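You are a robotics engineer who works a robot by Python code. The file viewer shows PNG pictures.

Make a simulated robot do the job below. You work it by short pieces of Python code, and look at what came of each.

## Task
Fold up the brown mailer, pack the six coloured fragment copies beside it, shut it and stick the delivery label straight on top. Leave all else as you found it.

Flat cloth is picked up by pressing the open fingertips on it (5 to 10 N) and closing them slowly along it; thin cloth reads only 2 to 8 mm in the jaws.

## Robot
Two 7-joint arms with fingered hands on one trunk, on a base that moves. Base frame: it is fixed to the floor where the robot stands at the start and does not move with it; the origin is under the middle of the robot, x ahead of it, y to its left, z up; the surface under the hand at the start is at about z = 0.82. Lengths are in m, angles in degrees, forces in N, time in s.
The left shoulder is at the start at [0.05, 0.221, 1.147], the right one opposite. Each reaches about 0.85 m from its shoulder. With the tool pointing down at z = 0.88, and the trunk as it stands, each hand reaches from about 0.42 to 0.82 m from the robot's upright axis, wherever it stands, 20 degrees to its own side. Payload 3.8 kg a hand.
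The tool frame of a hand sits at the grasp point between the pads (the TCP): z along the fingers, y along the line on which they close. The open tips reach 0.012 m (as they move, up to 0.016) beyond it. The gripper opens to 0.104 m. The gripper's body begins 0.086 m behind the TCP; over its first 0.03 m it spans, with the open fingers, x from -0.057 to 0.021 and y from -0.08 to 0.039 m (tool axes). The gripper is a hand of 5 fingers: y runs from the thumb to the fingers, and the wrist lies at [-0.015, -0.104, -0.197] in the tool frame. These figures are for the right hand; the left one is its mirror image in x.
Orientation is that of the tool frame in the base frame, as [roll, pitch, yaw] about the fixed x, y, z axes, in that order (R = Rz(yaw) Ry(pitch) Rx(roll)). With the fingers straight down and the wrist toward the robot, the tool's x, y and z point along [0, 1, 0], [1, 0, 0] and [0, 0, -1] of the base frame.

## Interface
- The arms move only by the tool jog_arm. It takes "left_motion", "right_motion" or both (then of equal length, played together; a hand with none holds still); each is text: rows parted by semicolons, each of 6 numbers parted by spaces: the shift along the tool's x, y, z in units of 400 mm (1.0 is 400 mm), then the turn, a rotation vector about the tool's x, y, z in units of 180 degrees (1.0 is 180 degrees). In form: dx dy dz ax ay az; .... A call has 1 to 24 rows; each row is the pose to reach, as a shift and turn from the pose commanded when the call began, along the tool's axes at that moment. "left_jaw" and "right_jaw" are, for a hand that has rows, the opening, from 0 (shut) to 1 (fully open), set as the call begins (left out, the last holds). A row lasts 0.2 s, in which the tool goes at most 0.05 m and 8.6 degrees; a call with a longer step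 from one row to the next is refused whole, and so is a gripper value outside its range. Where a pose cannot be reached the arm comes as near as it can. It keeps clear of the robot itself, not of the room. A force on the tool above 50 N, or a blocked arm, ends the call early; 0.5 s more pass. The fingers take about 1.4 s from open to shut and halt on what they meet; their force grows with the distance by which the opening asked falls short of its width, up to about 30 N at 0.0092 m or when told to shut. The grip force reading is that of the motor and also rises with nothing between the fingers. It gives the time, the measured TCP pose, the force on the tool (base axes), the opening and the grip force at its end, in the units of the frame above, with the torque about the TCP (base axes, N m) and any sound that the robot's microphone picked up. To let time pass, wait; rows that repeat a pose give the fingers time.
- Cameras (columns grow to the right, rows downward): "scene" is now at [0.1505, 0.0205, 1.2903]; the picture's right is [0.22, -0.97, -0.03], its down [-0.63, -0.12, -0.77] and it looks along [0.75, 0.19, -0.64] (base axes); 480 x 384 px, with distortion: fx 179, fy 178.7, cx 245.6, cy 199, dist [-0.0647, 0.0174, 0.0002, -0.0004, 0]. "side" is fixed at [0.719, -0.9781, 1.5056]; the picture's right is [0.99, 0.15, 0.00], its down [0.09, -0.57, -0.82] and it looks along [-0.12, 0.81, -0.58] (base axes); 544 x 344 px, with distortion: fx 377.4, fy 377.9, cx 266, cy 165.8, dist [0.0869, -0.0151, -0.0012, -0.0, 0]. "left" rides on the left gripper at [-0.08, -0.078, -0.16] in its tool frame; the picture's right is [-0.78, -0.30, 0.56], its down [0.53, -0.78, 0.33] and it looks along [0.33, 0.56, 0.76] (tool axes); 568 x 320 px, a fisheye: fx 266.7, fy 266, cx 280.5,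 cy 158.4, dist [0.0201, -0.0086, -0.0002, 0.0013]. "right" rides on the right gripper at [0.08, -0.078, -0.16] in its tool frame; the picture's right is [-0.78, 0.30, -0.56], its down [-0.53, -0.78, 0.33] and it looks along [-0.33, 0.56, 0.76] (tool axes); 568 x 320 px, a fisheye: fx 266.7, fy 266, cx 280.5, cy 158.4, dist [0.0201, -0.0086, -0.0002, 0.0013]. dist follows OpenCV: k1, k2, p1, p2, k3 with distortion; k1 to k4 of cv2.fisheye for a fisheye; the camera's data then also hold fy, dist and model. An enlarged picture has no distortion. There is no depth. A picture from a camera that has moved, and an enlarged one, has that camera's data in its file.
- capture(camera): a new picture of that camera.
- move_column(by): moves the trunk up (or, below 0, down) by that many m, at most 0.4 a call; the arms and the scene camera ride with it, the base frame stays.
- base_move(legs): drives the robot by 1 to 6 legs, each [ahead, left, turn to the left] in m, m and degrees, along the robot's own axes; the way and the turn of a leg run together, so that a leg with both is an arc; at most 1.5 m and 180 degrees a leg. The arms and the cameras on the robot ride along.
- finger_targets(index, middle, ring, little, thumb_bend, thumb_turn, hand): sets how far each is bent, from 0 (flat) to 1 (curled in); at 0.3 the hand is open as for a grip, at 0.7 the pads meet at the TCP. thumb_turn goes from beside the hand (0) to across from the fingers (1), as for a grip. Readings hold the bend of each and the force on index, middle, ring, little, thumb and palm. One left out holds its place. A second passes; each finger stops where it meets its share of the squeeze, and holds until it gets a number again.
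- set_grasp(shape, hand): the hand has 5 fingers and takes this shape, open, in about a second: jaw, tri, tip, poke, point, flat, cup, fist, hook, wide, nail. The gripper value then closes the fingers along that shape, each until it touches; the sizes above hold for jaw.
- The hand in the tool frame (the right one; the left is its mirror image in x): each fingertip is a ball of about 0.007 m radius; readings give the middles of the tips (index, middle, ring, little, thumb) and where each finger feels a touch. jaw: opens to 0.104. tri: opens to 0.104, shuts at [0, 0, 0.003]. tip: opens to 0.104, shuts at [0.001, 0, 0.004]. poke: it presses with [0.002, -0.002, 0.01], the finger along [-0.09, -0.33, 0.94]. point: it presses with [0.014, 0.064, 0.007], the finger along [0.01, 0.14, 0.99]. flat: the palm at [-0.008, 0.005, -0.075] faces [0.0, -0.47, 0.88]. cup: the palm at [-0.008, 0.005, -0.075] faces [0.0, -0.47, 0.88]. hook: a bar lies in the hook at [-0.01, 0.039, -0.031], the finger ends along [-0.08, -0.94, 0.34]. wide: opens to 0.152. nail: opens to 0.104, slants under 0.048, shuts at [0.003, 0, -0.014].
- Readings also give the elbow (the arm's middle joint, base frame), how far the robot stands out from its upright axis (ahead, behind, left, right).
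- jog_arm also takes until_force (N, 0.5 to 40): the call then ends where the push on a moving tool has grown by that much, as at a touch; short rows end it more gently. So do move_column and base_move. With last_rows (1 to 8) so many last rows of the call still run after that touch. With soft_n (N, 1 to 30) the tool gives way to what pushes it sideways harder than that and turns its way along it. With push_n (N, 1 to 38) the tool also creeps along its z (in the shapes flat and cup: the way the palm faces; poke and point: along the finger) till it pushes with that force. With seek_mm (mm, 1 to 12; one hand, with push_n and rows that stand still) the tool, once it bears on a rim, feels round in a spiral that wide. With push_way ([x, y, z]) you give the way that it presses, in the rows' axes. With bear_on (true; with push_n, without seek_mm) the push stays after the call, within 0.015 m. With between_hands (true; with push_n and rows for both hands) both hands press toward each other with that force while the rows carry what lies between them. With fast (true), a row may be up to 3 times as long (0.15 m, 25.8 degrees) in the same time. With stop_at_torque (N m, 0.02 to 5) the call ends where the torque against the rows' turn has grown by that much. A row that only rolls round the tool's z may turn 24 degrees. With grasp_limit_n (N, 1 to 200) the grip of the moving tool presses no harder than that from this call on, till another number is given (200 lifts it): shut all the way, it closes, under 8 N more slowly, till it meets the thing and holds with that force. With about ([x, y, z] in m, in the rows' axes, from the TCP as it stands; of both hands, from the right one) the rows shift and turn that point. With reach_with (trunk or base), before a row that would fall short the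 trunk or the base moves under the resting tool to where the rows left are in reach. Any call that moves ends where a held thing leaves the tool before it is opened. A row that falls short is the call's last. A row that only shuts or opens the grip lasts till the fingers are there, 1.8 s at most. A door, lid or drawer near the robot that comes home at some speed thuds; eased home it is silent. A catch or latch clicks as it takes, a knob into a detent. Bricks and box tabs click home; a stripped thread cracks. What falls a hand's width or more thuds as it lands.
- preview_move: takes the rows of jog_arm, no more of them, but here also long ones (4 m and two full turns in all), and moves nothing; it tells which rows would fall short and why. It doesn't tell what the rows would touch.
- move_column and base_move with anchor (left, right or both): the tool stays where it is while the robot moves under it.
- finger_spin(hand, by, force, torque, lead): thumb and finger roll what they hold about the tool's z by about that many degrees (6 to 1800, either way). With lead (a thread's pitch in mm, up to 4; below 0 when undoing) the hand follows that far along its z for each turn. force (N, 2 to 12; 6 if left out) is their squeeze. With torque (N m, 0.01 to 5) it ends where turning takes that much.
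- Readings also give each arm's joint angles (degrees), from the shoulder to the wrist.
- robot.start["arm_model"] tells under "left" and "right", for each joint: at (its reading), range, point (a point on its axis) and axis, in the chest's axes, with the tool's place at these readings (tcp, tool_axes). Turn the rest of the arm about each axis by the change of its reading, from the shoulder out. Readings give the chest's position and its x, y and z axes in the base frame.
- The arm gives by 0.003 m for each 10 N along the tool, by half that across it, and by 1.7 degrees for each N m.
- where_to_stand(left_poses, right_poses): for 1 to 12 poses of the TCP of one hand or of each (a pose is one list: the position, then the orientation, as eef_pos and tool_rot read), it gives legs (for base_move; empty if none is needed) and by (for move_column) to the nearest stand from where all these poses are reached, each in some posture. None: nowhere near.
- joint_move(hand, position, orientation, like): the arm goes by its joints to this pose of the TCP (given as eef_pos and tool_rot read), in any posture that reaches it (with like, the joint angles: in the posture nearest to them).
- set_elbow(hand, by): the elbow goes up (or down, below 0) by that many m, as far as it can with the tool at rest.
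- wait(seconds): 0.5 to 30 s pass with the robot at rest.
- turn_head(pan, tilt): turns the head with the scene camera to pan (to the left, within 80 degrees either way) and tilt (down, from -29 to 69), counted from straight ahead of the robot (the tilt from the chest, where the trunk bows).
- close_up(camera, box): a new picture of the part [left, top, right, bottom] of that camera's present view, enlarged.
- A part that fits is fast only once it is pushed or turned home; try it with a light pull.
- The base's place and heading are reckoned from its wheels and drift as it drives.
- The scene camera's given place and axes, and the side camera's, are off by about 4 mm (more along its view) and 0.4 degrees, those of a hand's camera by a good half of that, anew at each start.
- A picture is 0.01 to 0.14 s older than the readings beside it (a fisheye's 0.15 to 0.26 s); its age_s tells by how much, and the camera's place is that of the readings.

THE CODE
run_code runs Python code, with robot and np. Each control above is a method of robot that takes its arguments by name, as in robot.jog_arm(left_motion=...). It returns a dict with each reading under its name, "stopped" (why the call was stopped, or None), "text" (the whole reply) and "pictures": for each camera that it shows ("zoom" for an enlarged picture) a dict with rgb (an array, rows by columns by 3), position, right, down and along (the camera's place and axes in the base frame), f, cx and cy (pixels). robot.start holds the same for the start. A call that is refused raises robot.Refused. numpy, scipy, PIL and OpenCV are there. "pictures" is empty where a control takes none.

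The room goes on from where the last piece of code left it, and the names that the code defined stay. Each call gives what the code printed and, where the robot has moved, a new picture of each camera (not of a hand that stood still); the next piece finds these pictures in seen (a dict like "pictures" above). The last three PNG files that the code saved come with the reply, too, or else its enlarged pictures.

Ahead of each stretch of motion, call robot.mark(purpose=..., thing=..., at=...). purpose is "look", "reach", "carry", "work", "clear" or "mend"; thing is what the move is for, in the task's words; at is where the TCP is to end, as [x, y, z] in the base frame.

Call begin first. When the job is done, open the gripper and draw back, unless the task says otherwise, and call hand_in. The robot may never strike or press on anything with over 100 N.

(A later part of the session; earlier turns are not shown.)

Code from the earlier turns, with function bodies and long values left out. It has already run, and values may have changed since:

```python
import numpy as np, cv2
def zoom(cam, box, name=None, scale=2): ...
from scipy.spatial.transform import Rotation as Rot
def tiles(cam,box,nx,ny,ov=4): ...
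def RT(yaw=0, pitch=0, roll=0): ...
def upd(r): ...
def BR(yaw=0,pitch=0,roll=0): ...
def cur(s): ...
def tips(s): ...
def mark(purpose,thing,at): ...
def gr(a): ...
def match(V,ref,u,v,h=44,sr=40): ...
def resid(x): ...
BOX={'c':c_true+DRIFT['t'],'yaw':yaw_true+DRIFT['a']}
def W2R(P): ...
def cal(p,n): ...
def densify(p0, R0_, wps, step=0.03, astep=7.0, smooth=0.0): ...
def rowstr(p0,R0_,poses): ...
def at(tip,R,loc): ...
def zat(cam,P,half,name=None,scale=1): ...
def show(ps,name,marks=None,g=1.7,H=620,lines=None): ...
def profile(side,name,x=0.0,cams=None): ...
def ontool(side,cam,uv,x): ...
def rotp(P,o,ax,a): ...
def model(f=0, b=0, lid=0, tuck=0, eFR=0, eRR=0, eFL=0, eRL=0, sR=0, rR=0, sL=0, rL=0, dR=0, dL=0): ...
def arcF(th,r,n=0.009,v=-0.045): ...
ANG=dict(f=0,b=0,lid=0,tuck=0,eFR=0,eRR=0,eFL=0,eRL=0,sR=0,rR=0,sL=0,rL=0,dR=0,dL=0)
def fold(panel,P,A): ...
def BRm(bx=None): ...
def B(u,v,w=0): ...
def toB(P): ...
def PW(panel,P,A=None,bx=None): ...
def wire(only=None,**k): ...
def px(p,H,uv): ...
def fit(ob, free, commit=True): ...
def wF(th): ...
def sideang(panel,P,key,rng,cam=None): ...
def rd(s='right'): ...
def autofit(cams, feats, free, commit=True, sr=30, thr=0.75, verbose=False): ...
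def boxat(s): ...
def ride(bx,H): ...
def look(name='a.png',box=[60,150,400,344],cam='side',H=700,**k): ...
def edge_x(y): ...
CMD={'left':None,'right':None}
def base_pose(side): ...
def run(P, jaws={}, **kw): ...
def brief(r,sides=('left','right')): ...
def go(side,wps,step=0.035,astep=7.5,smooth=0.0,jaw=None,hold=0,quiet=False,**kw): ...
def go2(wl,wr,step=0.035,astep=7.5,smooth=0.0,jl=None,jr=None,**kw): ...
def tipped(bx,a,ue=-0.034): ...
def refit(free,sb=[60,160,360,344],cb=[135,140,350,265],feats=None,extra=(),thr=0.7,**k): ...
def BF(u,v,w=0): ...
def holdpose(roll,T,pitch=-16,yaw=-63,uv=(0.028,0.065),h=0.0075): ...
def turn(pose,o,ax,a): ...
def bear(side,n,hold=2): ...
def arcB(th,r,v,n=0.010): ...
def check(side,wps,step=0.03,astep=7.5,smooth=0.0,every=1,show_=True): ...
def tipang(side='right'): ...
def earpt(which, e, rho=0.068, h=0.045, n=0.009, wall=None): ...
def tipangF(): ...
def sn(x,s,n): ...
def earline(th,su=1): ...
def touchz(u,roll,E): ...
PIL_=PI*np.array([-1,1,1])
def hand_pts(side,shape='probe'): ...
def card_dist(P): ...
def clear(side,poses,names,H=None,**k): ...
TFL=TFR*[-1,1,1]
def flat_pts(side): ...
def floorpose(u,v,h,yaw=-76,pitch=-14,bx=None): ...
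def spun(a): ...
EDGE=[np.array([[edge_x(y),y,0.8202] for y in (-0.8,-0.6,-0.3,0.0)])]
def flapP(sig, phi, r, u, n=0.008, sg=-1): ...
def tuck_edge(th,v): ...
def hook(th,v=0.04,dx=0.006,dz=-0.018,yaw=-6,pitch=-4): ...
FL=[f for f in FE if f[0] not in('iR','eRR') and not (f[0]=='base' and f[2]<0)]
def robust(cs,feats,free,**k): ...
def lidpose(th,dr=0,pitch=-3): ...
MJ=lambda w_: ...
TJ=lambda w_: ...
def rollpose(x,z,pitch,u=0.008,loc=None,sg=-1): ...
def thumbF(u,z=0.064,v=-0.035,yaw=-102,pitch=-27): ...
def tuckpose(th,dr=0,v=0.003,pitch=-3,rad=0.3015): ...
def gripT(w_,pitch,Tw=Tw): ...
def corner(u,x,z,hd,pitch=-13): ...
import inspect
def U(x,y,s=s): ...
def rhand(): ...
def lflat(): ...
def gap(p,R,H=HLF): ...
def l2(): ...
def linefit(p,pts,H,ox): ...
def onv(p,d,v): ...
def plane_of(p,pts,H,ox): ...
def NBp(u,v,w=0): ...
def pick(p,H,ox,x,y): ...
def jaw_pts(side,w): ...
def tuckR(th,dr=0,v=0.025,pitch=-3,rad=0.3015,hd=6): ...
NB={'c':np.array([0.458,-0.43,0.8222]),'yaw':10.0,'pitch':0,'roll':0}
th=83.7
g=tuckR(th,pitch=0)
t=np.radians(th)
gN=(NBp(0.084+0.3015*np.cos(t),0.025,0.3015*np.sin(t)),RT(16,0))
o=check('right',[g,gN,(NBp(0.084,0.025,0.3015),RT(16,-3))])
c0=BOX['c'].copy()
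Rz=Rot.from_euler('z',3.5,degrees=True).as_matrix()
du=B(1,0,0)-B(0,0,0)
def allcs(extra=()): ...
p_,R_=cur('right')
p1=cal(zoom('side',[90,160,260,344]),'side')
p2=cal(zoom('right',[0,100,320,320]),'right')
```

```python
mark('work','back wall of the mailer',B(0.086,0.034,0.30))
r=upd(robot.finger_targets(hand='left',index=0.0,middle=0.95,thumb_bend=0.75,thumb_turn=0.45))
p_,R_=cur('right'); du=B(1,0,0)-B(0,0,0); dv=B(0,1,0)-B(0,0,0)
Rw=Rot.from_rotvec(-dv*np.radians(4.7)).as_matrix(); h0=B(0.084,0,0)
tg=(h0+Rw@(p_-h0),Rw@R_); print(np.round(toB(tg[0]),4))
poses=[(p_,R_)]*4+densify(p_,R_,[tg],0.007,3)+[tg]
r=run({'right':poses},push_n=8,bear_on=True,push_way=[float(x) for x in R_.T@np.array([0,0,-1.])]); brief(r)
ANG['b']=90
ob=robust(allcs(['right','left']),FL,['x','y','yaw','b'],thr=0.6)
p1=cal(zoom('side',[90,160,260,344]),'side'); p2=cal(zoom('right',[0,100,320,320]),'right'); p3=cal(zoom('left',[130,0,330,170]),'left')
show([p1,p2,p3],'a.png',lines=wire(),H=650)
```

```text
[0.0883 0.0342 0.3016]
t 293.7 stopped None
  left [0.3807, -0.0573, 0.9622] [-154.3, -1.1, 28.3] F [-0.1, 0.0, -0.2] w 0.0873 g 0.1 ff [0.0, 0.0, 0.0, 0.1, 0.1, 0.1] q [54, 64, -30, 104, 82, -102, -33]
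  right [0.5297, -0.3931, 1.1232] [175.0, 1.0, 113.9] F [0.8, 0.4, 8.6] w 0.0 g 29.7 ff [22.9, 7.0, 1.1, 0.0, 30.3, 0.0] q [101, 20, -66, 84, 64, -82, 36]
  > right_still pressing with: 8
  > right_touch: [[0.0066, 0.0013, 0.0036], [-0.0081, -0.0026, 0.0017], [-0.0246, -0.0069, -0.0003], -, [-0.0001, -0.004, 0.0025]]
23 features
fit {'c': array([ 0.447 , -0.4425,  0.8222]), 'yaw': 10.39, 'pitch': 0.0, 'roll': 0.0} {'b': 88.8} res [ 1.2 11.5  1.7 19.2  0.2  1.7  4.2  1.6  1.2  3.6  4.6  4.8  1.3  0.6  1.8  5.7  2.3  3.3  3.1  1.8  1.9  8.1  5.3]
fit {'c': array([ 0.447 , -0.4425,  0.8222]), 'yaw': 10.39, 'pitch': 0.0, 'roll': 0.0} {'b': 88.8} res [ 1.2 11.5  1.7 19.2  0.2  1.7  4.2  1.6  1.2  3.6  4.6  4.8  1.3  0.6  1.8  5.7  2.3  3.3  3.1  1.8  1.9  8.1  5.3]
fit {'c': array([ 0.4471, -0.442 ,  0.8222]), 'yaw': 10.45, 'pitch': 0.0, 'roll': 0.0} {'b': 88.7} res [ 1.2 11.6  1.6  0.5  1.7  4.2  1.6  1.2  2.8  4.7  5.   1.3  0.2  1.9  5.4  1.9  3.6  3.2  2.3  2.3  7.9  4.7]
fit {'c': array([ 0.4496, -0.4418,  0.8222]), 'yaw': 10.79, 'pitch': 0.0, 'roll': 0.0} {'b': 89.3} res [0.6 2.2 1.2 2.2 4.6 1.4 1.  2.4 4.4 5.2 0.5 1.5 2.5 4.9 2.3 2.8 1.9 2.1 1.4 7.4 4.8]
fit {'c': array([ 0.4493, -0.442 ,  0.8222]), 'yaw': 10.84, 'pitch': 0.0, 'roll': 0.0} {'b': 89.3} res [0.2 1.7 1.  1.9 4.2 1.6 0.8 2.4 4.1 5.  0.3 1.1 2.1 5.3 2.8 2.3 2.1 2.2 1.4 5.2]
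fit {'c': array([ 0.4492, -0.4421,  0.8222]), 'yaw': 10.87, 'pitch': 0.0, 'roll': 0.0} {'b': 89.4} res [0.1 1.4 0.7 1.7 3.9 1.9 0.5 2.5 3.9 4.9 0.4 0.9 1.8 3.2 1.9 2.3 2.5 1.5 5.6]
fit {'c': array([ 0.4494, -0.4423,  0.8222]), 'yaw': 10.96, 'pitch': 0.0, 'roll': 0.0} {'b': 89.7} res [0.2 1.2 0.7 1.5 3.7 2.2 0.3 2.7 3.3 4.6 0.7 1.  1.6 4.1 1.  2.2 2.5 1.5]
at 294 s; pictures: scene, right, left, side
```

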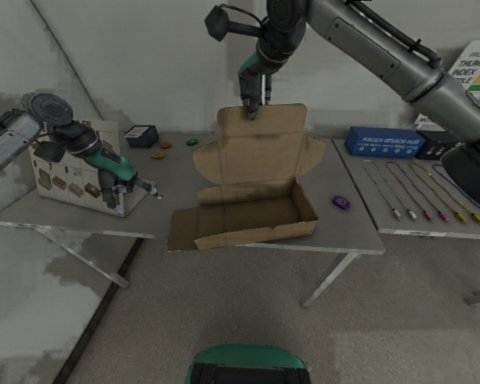

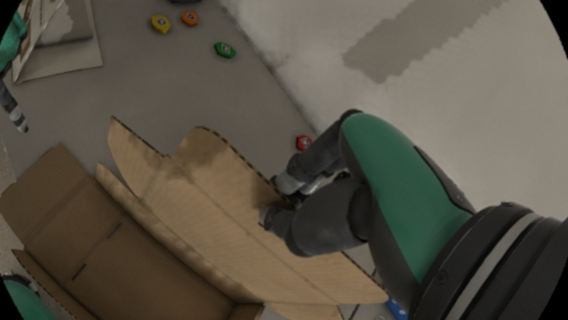

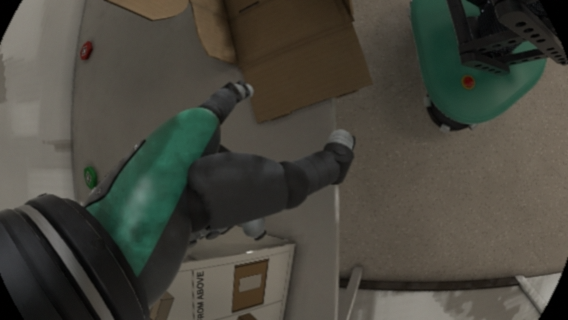

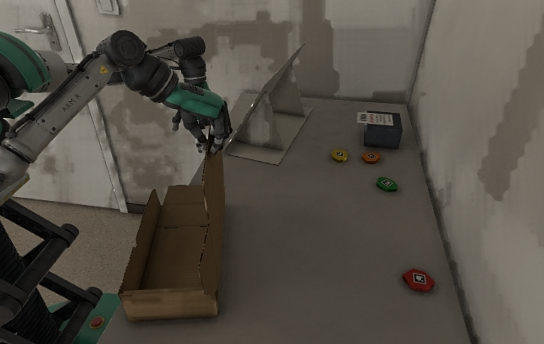

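View /workdir/runs/start0/a.png

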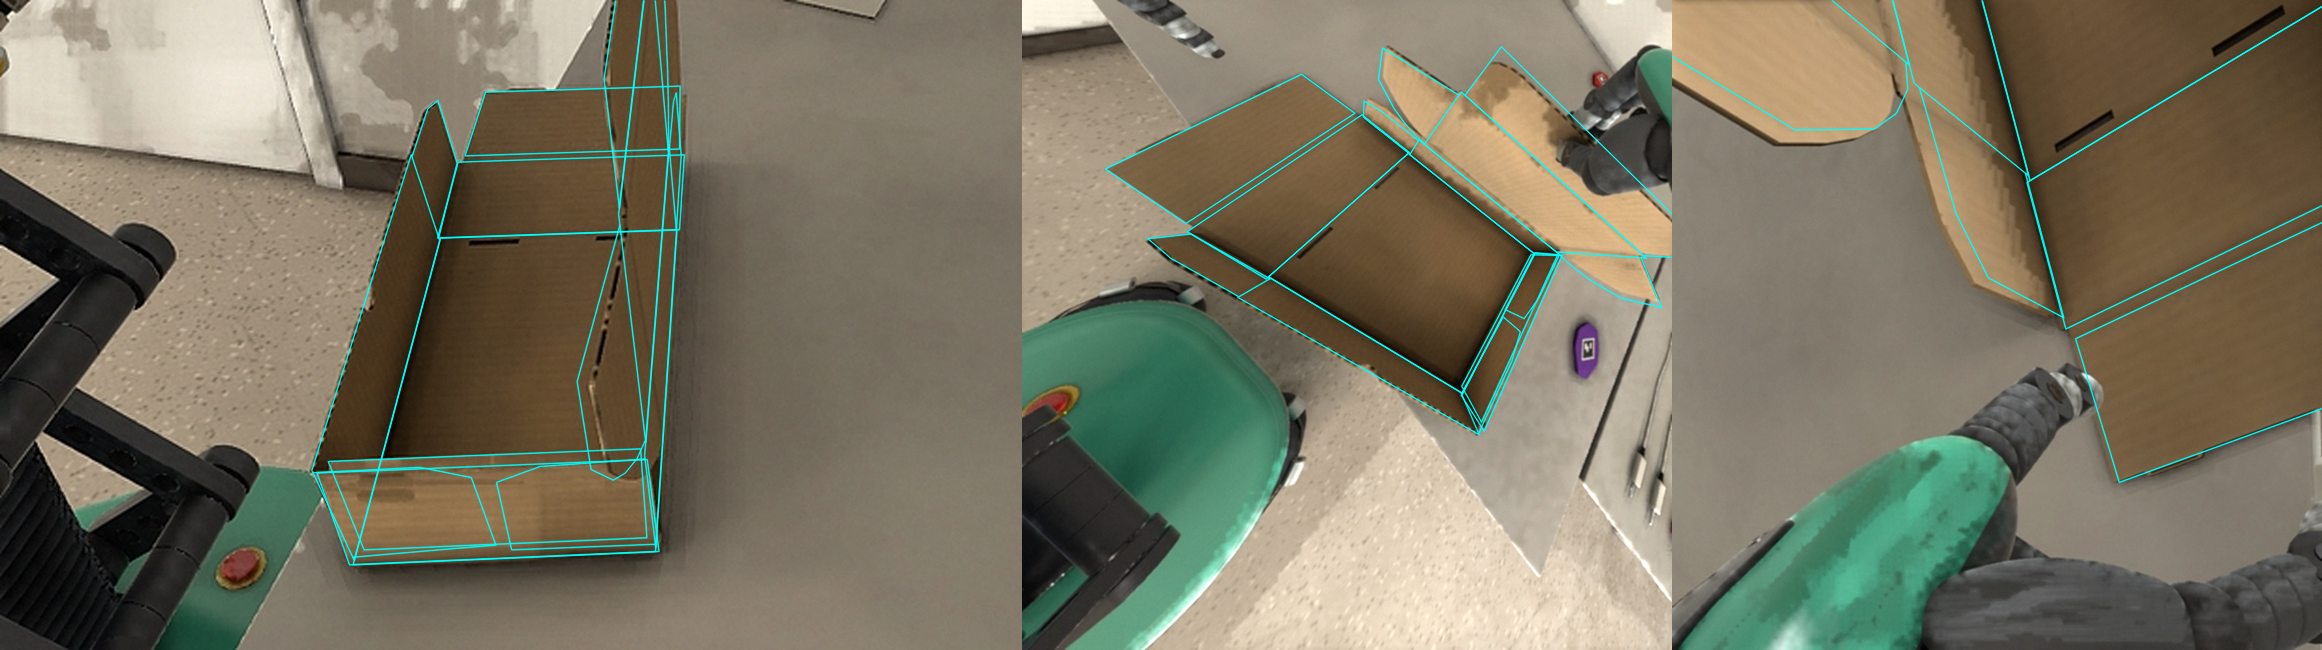

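```python
print(PIL_, np.round((tips('left')-cur('left')[0])@cur('left')[1],4))
HP=hand_pts('left'); wall=ANG['b']
def rear_path(emax=166):
    w=[at(B(0.085,0.245,0.105),BR(-72,26),PIL_),at(B(0.102,0.226,0.078),BR(-72,26),PIL_),at(B(0.106,0.205,0.054),BR(-72,26),PIL_)]
    es=list(np.arange(0,emax,14))+[emax]
    for e in es: w.append((*at(earpt('RL',e,rho=0.066,h=0.05,n=0.008,wall=wall),BR(-72+36*e/168,26),PIL_),0.022))
    return w,es
w,es=rear_path()
ps=densify(*cur('left'),w[:3],0.04,8,0.6)
clear('left',ps,['lid','back','dL','eRL','eFL','front','oL','iL'],H=HP)
for e,q in zip(es,w[3:]): print(e,end=''); clear('left',[q[:2]],['lid','back','dL','eFL','front','oL','iL','base'],H=HP)
o=check('left',w)
import linecache
```

```text
[-0.0117  0.0957 -0.0239] [[-0.0114  0.0964 -0.0251]
 [ 0.0093 -0.0184 -0.0352]
 [ 0.0254 -0.0152 -0.054 ]
 [ 0.0411 -0.0157 -0.059 ]
 [-0.0584  0.0049 -0.018 ]]
  tip [0.052 0.272 0.113] box 0.080(0) card 0.096(8) table 0.107(0)
  tip [0.079 0.249 0.104] box 0.051(0) card 0.092(10) table 0.098(0)
  tip [0.098 0.228 0.082] box 0.024(0) card 0.092(11) table 0.076(0)
  tip [0.106 0.205 0.054] box 0.014(0) card 0.092(12) table 0.048(0)
0  tip [0.092 0.192 0.05 ] box 0.038(2) card 0.109(12) table 0.044(0)
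14  tip [0.076 0.192 0.05 ] box 0.041(2) card 0.125(12) table 0.044(0)
28  tip [0.06  0.188 0.05 ] box 0.042(0) card 0.144(12) table 0.044(0)
42  tip [0.046 0.181 0.05 ] box 0.042(0) card 0.164(10) table 0.044(0)
56  tip [0.034 0.17  0.05 ] box 0.040(3) card 0.182(10) table 0.044(0)
70  tip [0.025 0.156 0.05 ] box 0.027(3) card 0.200(10) table 0.044(0)
84  tip [0.019 0.141 0.05 ] box 0.018(3) card 0.219(10) table 0.044(0)
98  tip [0.018 0.125 0.05 ] box 0.014(3) card 0.236(10) table 0.044(0)
112  tip [0.02  0.109 0.05 ] box 0.013(3) card 0.251(10) table 0.044(0)
126  tip [0.026 0.094 0.05 ] box 0.017(3) card 0.263(10) table 0.044(0)
140  tip [0.036 0.081 0.05 ] box 0.025(3) card 0.273(10) table 0.044(0)
154  tip [0.048 0.07  0.05 ] box 0.024(9) card 0.278(12) table 0.044(0)
166  tip [0.061 0.064 0.05 ] box 0.016(9) card 0.280(12) table 0.044(0)
left 17 rows; max err 0.0 0.0 qmin [  54.   28.  -48.   81.   53. -104.  -36.] qmax [ 65.  58. -33. 111.  78. -98.  25.]
  preview: every row is in reach | left fingertips at the last pose, as now bent (base frame): [[0.497, -0.366, 0.873], [0.418, -0.304, 0.932], [0.435, -0.295, 0.948], [0.443, -0.281, 0.953], [0.401, -0.371, 0.907]]
at 294 s; pictures: scene, side
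```

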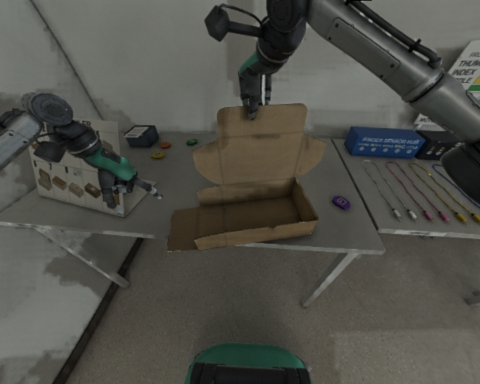

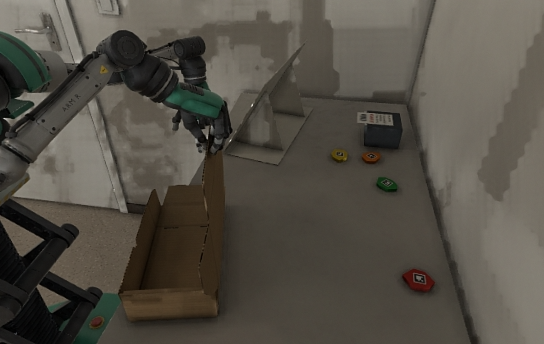

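```python
wall=88.5
w=[at(B(0.088,0.245,0.105),BR(-72,26),PIL_),at(B(0.105,0.226,0.078),BR(-72,26),PIL_),at(B(0.109,0.205,0.054),BR(-72,26),PIL_)]
es=[0,14,28,42,56,70,84,98,112,126,140,150,157]
for e in es: w.append((*at(earpt('RL',e,rho=0.066,h=0.05,n=0.008,wall=wall),BR(-72+36*e/168,26),PIL_),0.022))
mark('work','rear left ear of the mailer',w[-1][0])
r=go('left',w,step=0.04,smooth=0.5)
print(rd('left'),rd('right'))
p3=zat('left',B(0.05,0.09,0.05),70); p2=zat('right',B(0.03,0.1,0.04),60)
show([p2,p3],'b.png',lines=wire(only=['eRL','back','base'],eRL=157),H=650)
```

```text
t 297.2 stopped None
  left [0.4075, -0.3094, 0.8945] [-153.7, -0.2, 62.4] F [-0.7, -0.4, 0.0] w 0.0879 g 0.2 ff [0.7, 0.1, 0.0, 0.1, 0.1, 0.0] q [59, 29, -47, 102, 54, -104, 23]
  > left_touch: [[-0.0057, 0.106, -0.0273], -, -, -, -]
  > right_still pressing with: 8
  > right_touch: [[0.0072, 0.0012, 0.0041], [-0.0114, -0.003, 0.0011], [-0.0261, -0.006, -0.0016], -, [-0.0001, -0.0043, 0.0029]]
   err mm [0.2 0.7 1. ] rows 15
(297.2, [0.7, 0.1, 0.0, 0.1, 0.1, 0.0], [-0.7, -0.4, 0.0], [-0.19, 0.13, -0.11]) (297.2, [23.6, 6.3, 1.2, 0.1, 30.3, 0.0], [0.6, 0.9, 6.4], [0.08, 0.01, -0.94])
at 298 s; pictures: scene, left, side, b.png
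```

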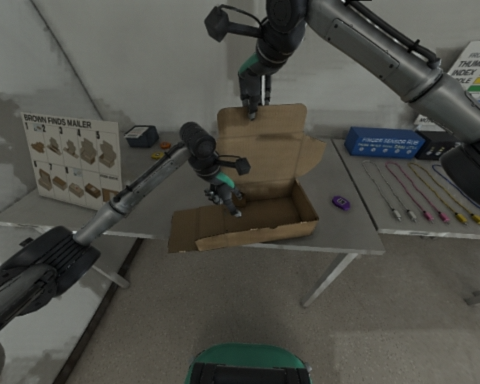

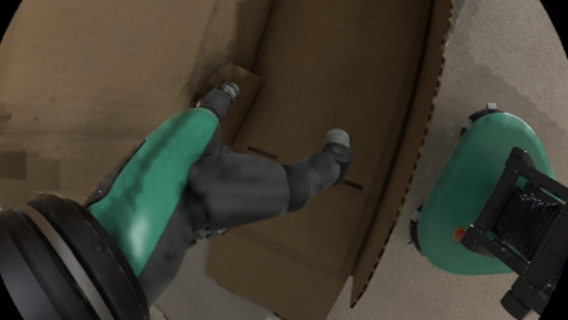

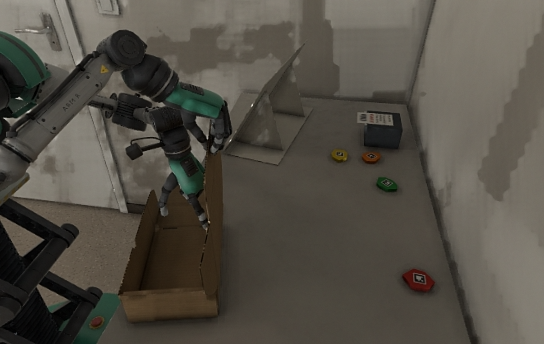

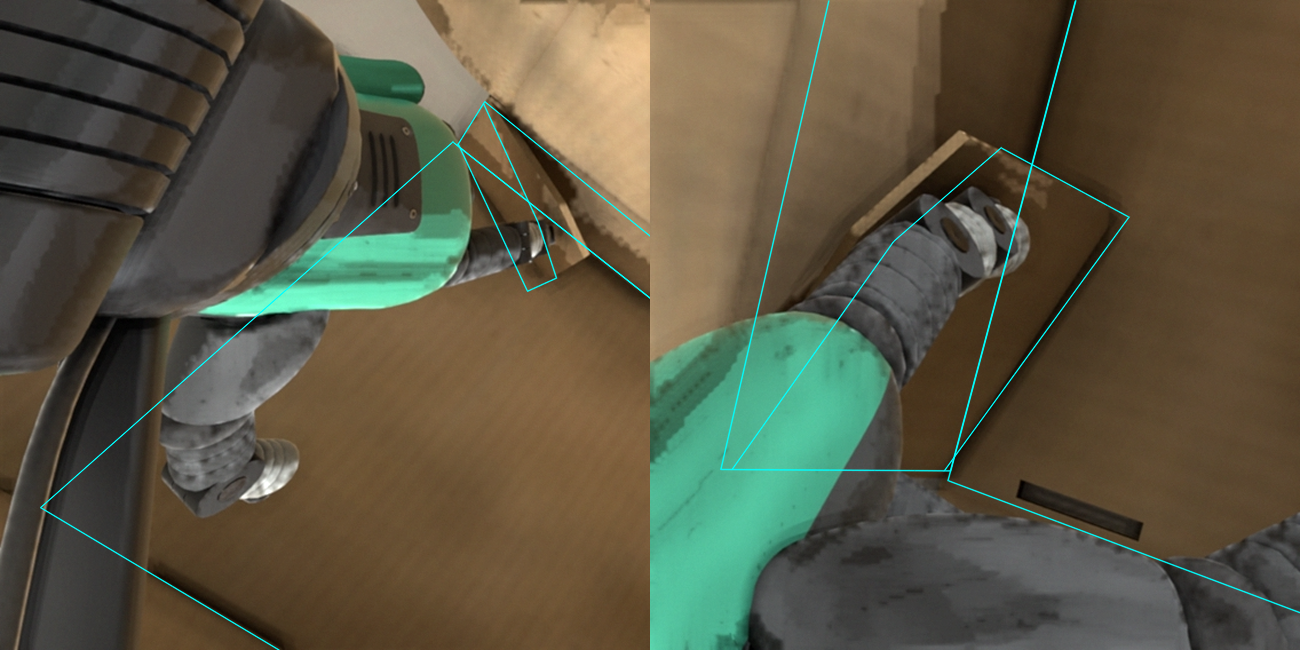

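```python
wf=ANG['f']
wa=[at(earpt('RL',135,rho=0.066,h=0.072,n=0.008,wall=88.5),BR(-48,26),PIL_),at(B(0.005,0.115,0.103),BR(-62,26),PIL_),at(B(-0.07,0.20,0.108),BR(-80,26),PIL_),at(B(-0.108,0.215,0.09),BR(-85,26),PIL_),at(B(-0.112,0.200,0.054),BR(-85,26),PIL_)]
es=[0,14,28,42,56,70,84,98,112,126,140,150,156]
wb=[(*at(earpt('FL',e,rho=0.066,h=0.05,n=0.008,wall=wf if e<10 else 88),BR(-85-16*e/160,26),PIL_),0.022) for e in es]
ps=densify(*cur('left'),wa,0.04,8,0.6)
ANG['eRL']=92
clear('left',ps,['lid','back','dL','eFL','front','oL','iL'],H=HP)
for e,q in zip(es,wb): print(e,end=''); clear('left',[q[:2]],['lid','back','dL','eRL','front','oL','iL','base'],H=HP)
o=check('left',wa+wb)
```

```text
tip [0.038 0.082 0.068] box 0.025(9) card 0.268(10) table 0.062(0)
  tip [0.023 0.096 0.085] box 0.031(9) card 0.258(10) table 0.079(0)
  tip [0.006 0.114 0.099] box 0.038(9) card 0.248(10) table 0.093(0)
  tip [-0.017  0.14   0.105] box 0.055(9) card 0.239(10) table 0.099(0)
  tip [-0.045  0.171  0.106] box 0.047(0) card 0.232(10) table 0.100(0)
  tip [-0.075  0.198  0.104] box 0.027(0) card 0.230(8) table 0.098(0)
  tip [-0.104  0.21   0.085] box 0.017(0) card 0.238(8) table 0.079(0)
  tip [-0.112  0.2    0.054] box 0.015(0) card 0.243(10) table 0.048(0)
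0  tip [-0.095  0.192  0.049] box 0.042(0) card 0.235(10) table 0.043(0)
14  tip [-0.078  0.192  0.05 ] box 0.042(0) card 0.221(11) table 0.044(0)
28  tip [-0.062  0.188  0.051] box 0.043(0) card 0.210(11) table 0.045(0)
42  tip [-0.048  0.181  0.051] box 0.043(0) card 0.201(12) table 0.045(0)
56  tip [-0.036  0.17   0.052] box 0.044(0) card 0.196(12) table 0.046(0)
70  tip [-0.026  0.156  0.052] box 0.037(0) card 0.195(12) table 0.046(0)
84  tip [-0.021  0.141  0.052] box 0.023(0) card 0.199(12) table 0.046(0)
98  tip [-0.019  0.125  0.052] box 0.016(0) card 0.207(12) table 0.046(0)
112  tip [-0.022  0.109  0.052] box 0.022(0) card 0.219(12) table 0.046(0)
126  tip [-0.028  0.094  0.052] box 0.019(7) card 0.233(12) table 0.046(0)
140  tip [-0.037  0.081  0.052] box 0.016(7) card 0.248(12) table 0.046(0)
150  tip [-0.046  0.073  0.051] box 0.019(7) card 0.259(12) table 0.045(0)
156  tip [-0.052  0.069  0.051] box 0.022(7) card 0.265(12) table 0.045(0)
left 19 rows; max err 0.0 0.0 qmin [  38.   31.  -48.  100.   58. -108.  -38.] qmax [ 60.  66. -26. 130.  84. -96.  16.]
  preview: every row is in reach | left fingertips at the last pose, as now bent (base frame): [[0.392, -0.394, 0.879], [0.407, -0.296, 0.942], [0.422, -0.296, 0.948], [0.438, -0.297, 0.953], [0.34, -0.302, 0.908]]
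at 300 s; pictures: scene, left, side
```

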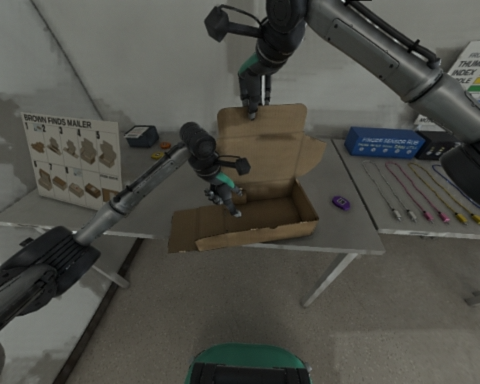

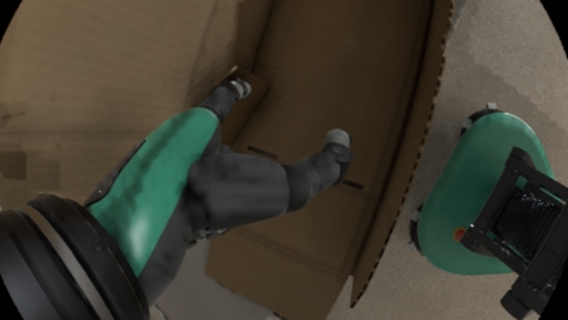

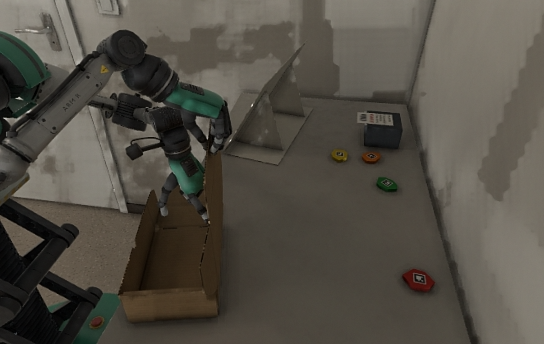

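```python
mark('work','front left ear of the mailer',wb[-1][0])
r=go('left',wa+wb,step=0.04,smooth=0.5)
print(rd('left'),rd('right'))
p3=zat('left',B(-0.03,0.09,0.05),90); p2=zat('right',B(0.0,0.1,0.04),70); p1=zat('side',B(0.0,0.1,0.04),50)
show([p1,p2,p3],'b.png',lines=wire(only=['eRL','eFL','front','back','base'],eFL=157),H=620)
```

```text
t 304.1 stopped None
  left [0.3973, -0.2869, 0.8943] [-154.2, 0.1, 0.6] F [-0.2, 0.8, 0.6] w 0.093 g 0.3 ff [0.7, 0.0, 0.0, 0.1, 0.0, 0.0] q [64, 34, -53, 101, 71, -100, -35]
  > left_touch: [[-0.011, 0.1099, -0.0318], -, -, -, -]
  > right_still pressing with: 8
  > right_touch: [[0.0071, 0.0003, 0.0047], [-0.0095, -0.0027, 0.0018], [-0.0264, -0.0063, -0.0003], -, [-0.0009, -0.0038, 0.0033]]
   err mm [0.6 0.6 0.5] rows 18
(304.1, [0.7, 0.0, 0.0, 0.1, 0.0, 0.0], [-0.2, 0.8, 0.6], [-0.19, 0.13, -0.11]) (304.1, [23.8, 5.7, 1.6, 0.0, 30.7, 0.0], [0.6, 0.2, 7.1], [0.08, 0.01, -0.94])
at 304 s; pictures: scene, left, side
```

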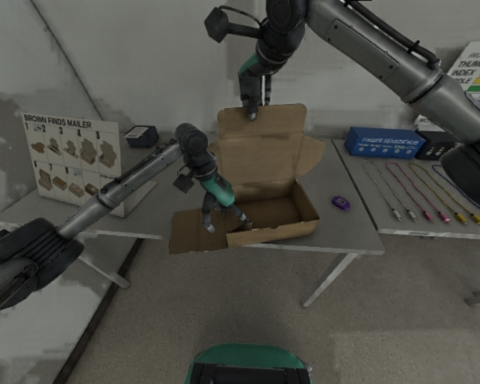

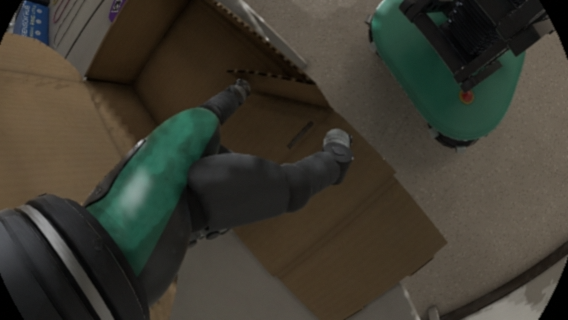

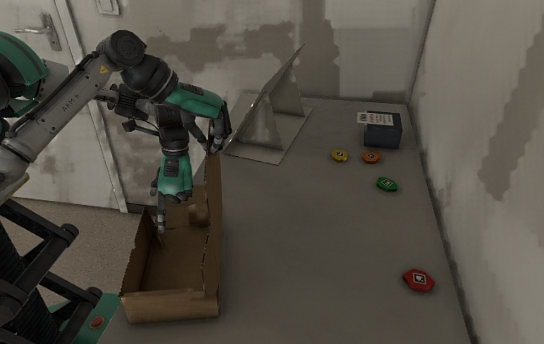

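```python
FB=[f for f in FL if f[0] not in('eRL',)]
ob=robust(allcs(['right']),FB,['x','y','yaw','b'],thr=0.6)
p3=zat('left',B(-0.03,0.09,0.05),90); p2=zat('right',B(0.0,0.1,0.04),70); p1=zat('side',B(0.0,0.1,0.04),50)
show([p1,p2,p3],'a.png',lines=wire(only=['eRL','eFL','front','back','base'],eFL=150,eRL=90),H=620)
print(np.round(toB(tips('left')),3))
```

```text
11 features
fit {'c': array([ 0.4448, -0.4469,  0.8222]), 'yaw': 12.06, 'pitch': 0.0, 'roll': 0.0} {'b': 88.3} res [ 7.7  6.1  4.5 19.6  1.   0.7  3.8  3.9  4.9  3.1  2.7]
fit {'c': array([ 0.4448, -0.4469,  0.8222]), 'yaw': 12.06, 'pitch': 0.0, 'roll': 0.0} {'b': 88.3} res [ 7.7  6.1  4.5 19.6  1.   0.7  3.8  3.9  4.9  3.1  2.7]
fit {'c': array([ 0.4456, -0.4455,  0.8222]), 'yaw': 12.27, 'pitch': 0.0, 'roll': 0.0} {'b': 88.8} res [7.  6.7 4.1 2.1 1.5 2.6 2.9 4.2 4.1 1.2]
fit {'c': array([ 0.4414, -0.4459,  0.8222]), 'yaw': 11.81, 'pitch': 0.0, 'roll': 0.0} {'b': 87.8} res [3.6 2.7 3.  3.1 3.7 3.4 3.9 4.  2.1]
[[-0.039  0.062  0.057]
 [-0.003  0.152  0.121]
 [ 0.012  0.15   0.127]
 [ 0.028  0.145  0.132]
 [-0.069  0.161  0.087]]
at 304 s; pictures: none, as the robot has not moved
```

View /workdir/runs/start0/a.png

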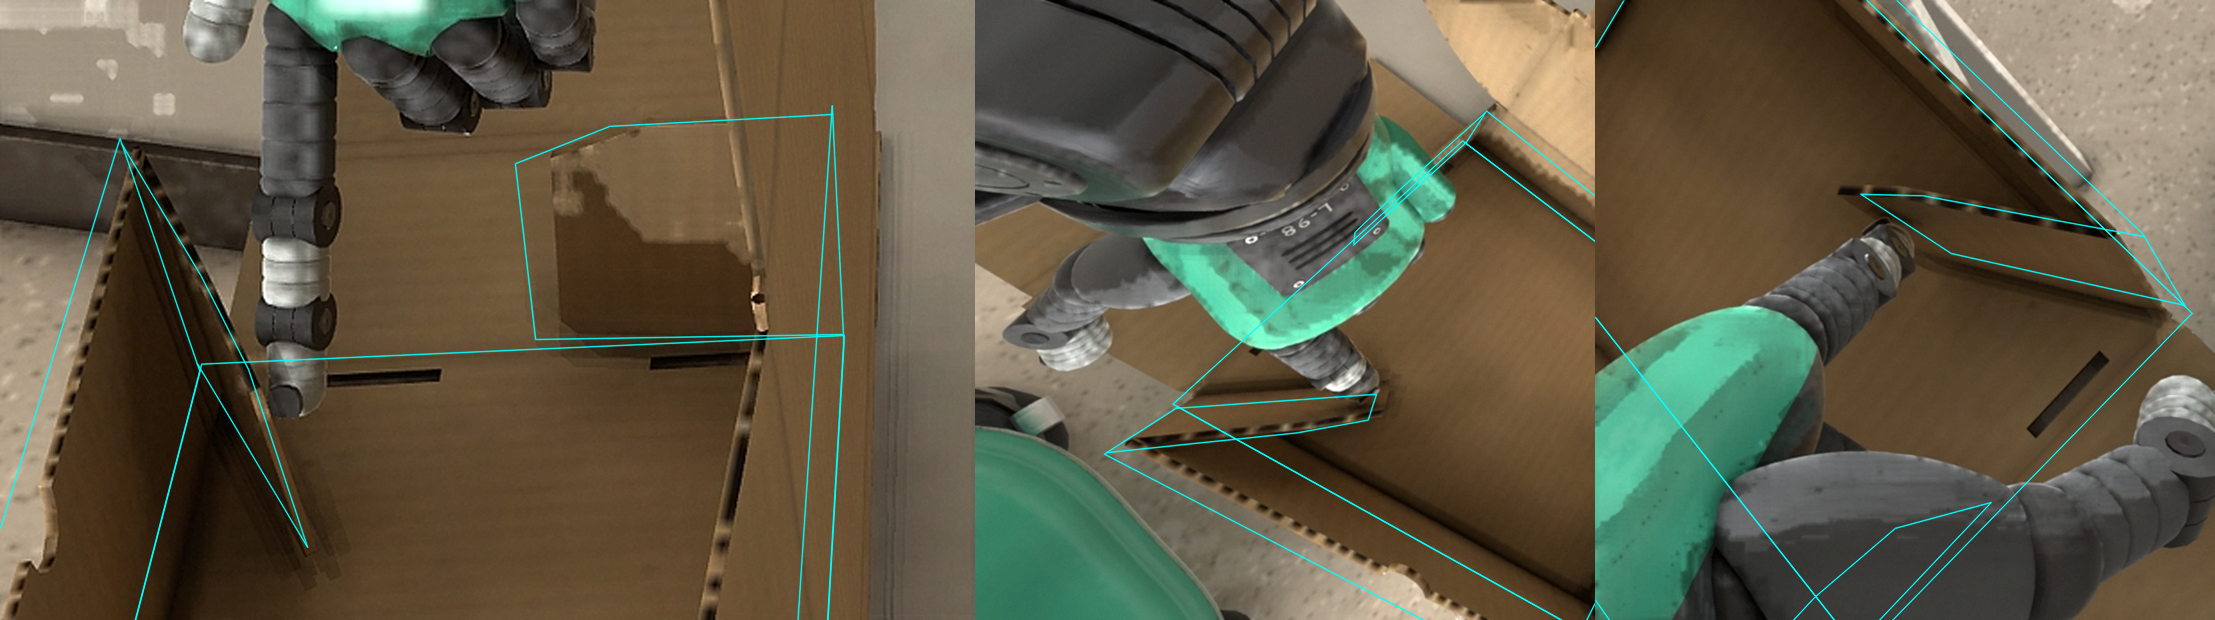

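```python
import linecache
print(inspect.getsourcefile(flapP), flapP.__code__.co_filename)
ks=[k for k in linecache.cache if 'flapP(' in ''.join(linecache.cache[k][2] if len(linecache.cache[k])>2 else []) or 'rollpose(' in ''.join(linecache.cache[k][2] if len(linecache.cache[k])>2 else [])]
print(ks)
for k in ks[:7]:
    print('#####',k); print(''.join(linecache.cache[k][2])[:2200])
```

```text
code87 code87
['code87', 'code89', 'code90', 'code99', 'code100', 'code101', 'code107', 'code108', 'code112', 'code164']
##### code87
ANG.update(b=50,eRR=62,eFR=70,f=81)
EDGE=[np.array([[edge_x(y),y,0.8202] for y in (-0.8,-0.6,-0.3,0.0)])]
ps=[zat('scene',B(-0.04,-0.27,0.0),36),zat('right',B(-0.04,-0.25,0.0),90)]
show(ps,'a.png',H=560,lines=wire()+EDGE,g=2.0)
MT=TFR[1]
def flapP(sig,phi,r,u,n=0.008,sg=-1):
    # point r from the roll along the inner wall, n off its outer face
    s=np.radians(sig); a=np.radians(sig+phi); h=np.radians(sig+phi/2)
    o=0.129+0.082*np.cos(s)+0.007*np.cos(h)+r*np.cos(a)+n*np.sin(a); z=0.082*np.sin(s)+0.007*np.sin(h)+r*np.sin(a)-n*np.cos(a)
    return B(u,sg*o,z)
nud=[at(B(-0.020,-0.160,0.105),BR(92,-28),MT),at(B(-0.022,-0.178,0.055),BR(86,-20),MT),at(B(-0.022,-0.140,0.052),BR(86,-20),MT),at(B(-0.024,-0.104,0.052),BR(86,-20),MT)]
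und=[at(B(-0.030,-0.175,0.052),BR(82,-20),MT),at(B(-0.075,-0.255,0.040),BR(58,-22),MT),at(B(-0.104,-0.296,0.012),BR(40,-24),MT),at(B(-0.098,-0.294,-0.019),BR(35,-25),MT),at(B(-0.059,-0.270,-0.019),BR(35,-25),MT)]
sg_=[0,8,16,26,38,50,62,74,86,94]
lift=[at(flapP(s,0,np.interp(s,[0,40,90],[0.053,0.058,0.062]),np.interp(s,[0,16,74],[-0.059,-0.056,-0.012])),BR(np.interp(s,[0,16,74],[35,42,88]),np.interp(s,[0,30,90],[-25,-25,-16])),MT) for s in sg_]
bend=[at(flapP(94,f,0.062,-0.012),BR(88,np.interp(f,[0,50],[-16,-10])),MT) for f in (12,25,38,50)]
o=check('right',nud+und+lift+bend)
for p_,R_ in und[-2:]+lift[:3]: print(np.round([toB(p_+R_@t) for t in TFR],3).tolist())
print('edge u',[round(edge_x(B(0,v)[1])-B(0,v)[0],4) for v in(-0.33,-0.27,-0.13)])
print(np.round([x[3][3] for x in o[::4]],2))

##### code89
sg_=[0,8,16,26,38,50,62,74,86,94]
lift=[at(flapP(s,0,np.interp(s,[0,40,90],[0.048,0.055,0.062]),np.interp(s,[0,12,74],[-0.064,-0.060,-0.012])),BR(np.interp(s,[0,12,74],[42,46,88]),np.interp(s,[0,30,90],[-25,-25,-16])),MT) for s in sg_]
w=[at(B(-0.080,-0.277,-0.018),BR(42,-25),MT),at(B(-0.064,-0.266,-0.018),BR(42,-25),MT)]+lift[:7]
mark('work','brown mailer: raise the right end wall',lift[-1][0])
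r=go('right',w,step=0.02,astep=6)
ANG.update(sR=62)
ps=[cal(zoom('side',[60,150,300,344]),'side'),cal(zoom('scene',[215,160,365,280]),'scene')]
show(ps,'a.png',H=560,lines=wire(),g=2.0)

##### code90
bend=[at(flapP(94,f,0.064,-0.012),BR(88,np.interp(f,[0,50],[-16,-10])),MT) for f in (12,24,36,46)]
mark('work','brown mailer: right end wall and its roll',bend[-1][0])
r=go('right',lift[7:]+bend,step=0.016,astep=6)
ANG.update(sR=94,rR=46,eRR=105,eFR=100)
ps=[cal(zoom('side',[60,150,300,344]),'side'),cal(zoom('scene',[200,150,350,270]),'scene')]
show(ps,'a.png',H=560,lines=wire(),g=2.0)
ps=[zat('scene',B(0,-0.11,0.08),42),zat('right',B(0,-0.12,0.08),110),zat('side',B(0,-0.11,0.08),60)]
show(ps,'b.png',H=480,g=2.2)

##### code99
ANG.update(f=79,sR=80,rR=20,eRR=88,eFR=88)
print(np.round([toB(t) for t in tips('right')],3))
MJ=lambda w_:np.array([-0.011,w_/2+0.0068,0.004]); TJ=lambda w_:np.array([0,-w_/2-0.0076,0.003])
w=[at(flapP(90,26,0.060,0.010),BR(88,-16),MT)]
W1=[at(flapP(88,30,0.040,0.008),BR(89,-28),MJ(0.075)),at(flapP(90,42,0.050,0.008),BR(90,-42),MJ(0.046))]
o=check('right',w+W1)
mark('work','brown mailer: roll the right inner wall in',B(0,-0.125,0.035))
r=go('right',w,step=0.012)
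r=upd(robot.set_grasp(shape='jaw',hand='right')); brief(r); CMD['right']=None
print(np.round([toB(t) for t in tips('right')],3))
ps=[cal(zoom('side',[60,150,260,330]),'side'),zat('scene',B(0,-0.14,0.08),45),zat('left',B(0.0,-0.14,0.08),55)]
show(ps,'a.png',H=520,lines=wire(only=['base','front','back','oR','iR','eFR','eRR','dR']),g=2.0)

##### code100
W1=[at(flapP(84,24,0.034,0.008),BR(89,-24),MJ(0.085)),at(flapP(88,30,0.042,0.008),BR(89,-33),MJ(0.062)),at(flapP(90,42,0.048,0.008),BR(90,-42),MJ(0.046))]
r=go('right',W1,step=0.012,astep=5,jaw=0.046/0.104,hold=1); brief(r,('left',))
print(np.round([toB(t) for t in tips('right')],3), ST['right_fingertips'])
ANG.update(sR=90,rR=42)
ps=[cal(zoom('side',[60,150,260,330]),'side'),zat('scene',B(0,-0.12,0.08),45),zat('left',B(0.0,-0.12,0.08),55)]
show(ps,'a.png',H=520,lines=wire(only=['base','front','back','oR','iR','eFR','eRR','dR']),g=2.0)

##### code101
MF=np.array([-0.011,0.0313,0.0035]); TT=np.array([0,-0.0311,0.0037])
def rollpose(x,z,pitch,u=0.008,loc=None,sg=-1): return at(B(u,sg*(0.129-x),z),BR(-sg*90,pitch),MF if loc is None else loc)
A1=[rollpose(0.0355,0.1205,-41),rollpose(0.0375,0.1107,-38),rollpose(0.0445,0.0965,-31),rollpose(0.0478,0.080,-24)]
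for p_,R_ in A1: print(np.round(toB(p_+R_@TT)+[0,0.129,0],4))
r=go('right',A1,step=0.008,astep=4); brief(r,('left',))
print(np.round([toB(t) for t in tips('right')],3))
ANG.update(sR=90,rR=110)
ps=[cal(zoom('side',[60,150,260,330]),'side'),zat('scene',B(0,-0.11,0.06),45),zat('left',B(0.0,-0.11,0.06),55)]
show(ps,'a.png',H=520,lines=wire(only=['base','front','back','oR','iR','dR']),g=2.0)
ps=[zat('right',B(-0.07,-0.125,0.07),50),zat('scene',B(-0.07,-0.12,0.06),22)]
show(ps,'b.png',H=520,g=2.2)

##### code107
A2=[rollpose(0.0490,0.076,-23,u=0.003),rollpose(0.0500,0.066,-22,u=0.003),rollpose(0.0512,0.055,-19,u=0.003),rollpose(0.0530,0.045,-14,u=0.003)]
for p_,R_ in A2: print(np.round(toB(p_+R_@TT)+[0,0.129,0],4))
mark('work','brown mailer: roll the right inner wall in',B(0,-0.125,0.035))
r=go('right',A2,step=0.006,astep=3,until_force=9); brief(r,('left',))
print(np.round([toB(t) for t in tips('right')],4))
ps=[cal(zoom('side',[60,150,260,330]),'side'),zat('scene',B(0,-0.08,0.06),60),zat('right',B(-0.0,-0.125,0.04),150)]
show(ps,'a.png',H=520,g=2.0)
at 304 s; pictures: none, as the robot has not moved
```

```python
BOX['c'][:2]=[0.4465,-0.4455]; BOX['yaw']=12.0
ML=TFL[1]
wa=[at(earpt('FL',132,rho=0.066,h=0.072,n=0.008,wall=88),BR(-97,26),PIL_),at(B(-0.022,0.122,0.104),BR(-92,22),PIL_),at(B(-0.070,0.21,0.10),BR(-76,6),PIL_),at(B(-0.118,0.275,0.058),BR(-58,-14),PIL_)]
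ps=densify(*cur('left'),wa,0.04,8,0.6); ANG.update(eFL=90,eRL=88,f=87)
clear('left',ps,['lid','back','dL','eRL','front','oL','iL'],H=HP)
o=check('left',wa)
mark('reach','left end flap of the mailer',at(B(-0.06,0.266,-0.018),BR(-54,-25),ML)[0])
if max(x[1] for x in o)<0.002:
    r=go('left',wa,step=0.04,astep=8,smooth=0.6)
    r=upd(robot.set_grasp(shape='flat',hand='left')); brief(r); CMD['left']=None
    ob=robust(allcs(['right']),FB,['x','y','yaw','b'],thr=0.6)
    p3=zat('left',B(-0.03,0.17,0.03),110); p2=zat('right',B(0.0,0.15,0.04),80); p1=zat('side',B(0.0,0.12,0.04),55)
    show([p1,p2,p3],'b.png',lines=wire(only=['eRL','eFL','front','back','base','oL','iL'])+EDGE,H=620)
```

```text
tip [-0.031  0.095  0.078] box 0.040(7) card 0.245(12) table 0.072(0)
  tip [-0.027  0.121  0.099] box 0.039(0) card 0.223(12) table 0.093(0)
  tip [-0.037  0.147  0.103] box 0.051(0) card 0.216(12) table 0.097(0)
  tip [-0.051  0.174  0.101] box 0.056(0) card 0.216(10) table 0.095(0)
  tip [-0.065  0.2    0.1  ] box 0.072(0) card 0.211(10) table 0.094(0)
  tip [-0.078  0.221  0.092] box 0.084(0) card 0.212(8) table 0.084(3)
  tip [-0.091  0.238  0.081] box 0.073(0) card 0.211(8) table 0.065(3)
  tip [-0.104  0.256  0.07 ] box 0.066(0) card 0.212(8) table 0.045(3)
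  tip [-0.118  0.275  0.058] box 0.062(0) card 0.214(8) table 0.026(3)
left 11 rows; max err 0.0 0.0 qmin [  34.   36. -102.  102.   73. -102.  -82.] qmax [ 68. 117. -28. 139. 138. -15. -26.]
  preview: every row is in reach | left fingertips at the last pose, as now bent (base frame): [[0.279, -0.2, 0.888], [0.212, -0.106, 0.877], [0.22, -0.092, 0.881], [0.23, -0.079, 0.885], [0.182, -0.17, 0.853]]
t 306.5 stopped None
  left [0.2213, -0.1288, 0.8335] [165.6, -0.2, 44.3] F [0.0, 1.1, -0.3] w 0.0847 g 0.1 ff [0.0, 0.0, 0.0, 0.0, 0.0, 0.0] q [65, 118, -100, 139, 145, -15, -89]
  > right_still pressing with: 8
  > right_touch: [[0.007, 0.0003, 0.0033], [-0.0089, -0.0028, 0.001], [-0.0258, -0.0056, -0.0002], -, [-0.002, -0.0049, 0.0037]]
   err mm [-0.5  1.5 -0.4] rows 9
t 307.4 stopped None
  left [0.2209, -0.1284, 0.8323] [165.8, -0.1, 44.0] F [0.5, -0.5, 0.3] w 0.096 g 0.0 ff [0.0, 0.0, 0.1, 0.0, 0.0, 0.0] q [64, 118, -99, 139, 145, -15, -88]
  right [0.5297, -0.3927, 1.1232] [175.1, 1.2, 113.9] F [1.0, -0.6, 7.6] w 0.0 g 29.8 ff [22.9, 5.4, 1.6, 0.0, 29.4, 0.1] q [101, 20, -66, 84, 63, -82, 36]
  > right_still pressing with: 8
  > right_touch: [[0.0066, 0.0, 0.004], [-0.0085, -0.0032, 0.0007], [-0.0262, -0.0059, -0.0013], -, [-0.0007, -0.0051, 0.0031]]
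14 features
fit {'c': array([ 0.4464, -0.4458,  0.8222]), 'yaw': 12.23, 'pitch': 0.0, 'roll': 0.0} {'b': 88.9} res [2.1 7.3 1.6 1.  1.  0.3 3.1 2.7 4.2 1.6 1.7 1.5 4.  1.1]
fit {'c': array([ 0.4464, -0.4458,  0.8222]), 'yaw': 12.23, 'pitch': 0.0, 'roll': 0.0} {'b': 88.9} res [2.1 7.3 1.6 1.  1.  0.3 3.1 2.7 4.2 1.6 1.7 1.5 4.  1.1]
fit {'c': array([ 0.4486, -0.4456,  0.8222]), 'yaw': 12.49, 'pitch': 0.0, 'roll': 0.0} {'b': 89.4} res [0.6 1.7 0.5 1.2 0.2 2.6 2.5 4.3 0.4 0.4 1.5 4.1 0.5]
at 307 s; pictures: scene, left, side
```

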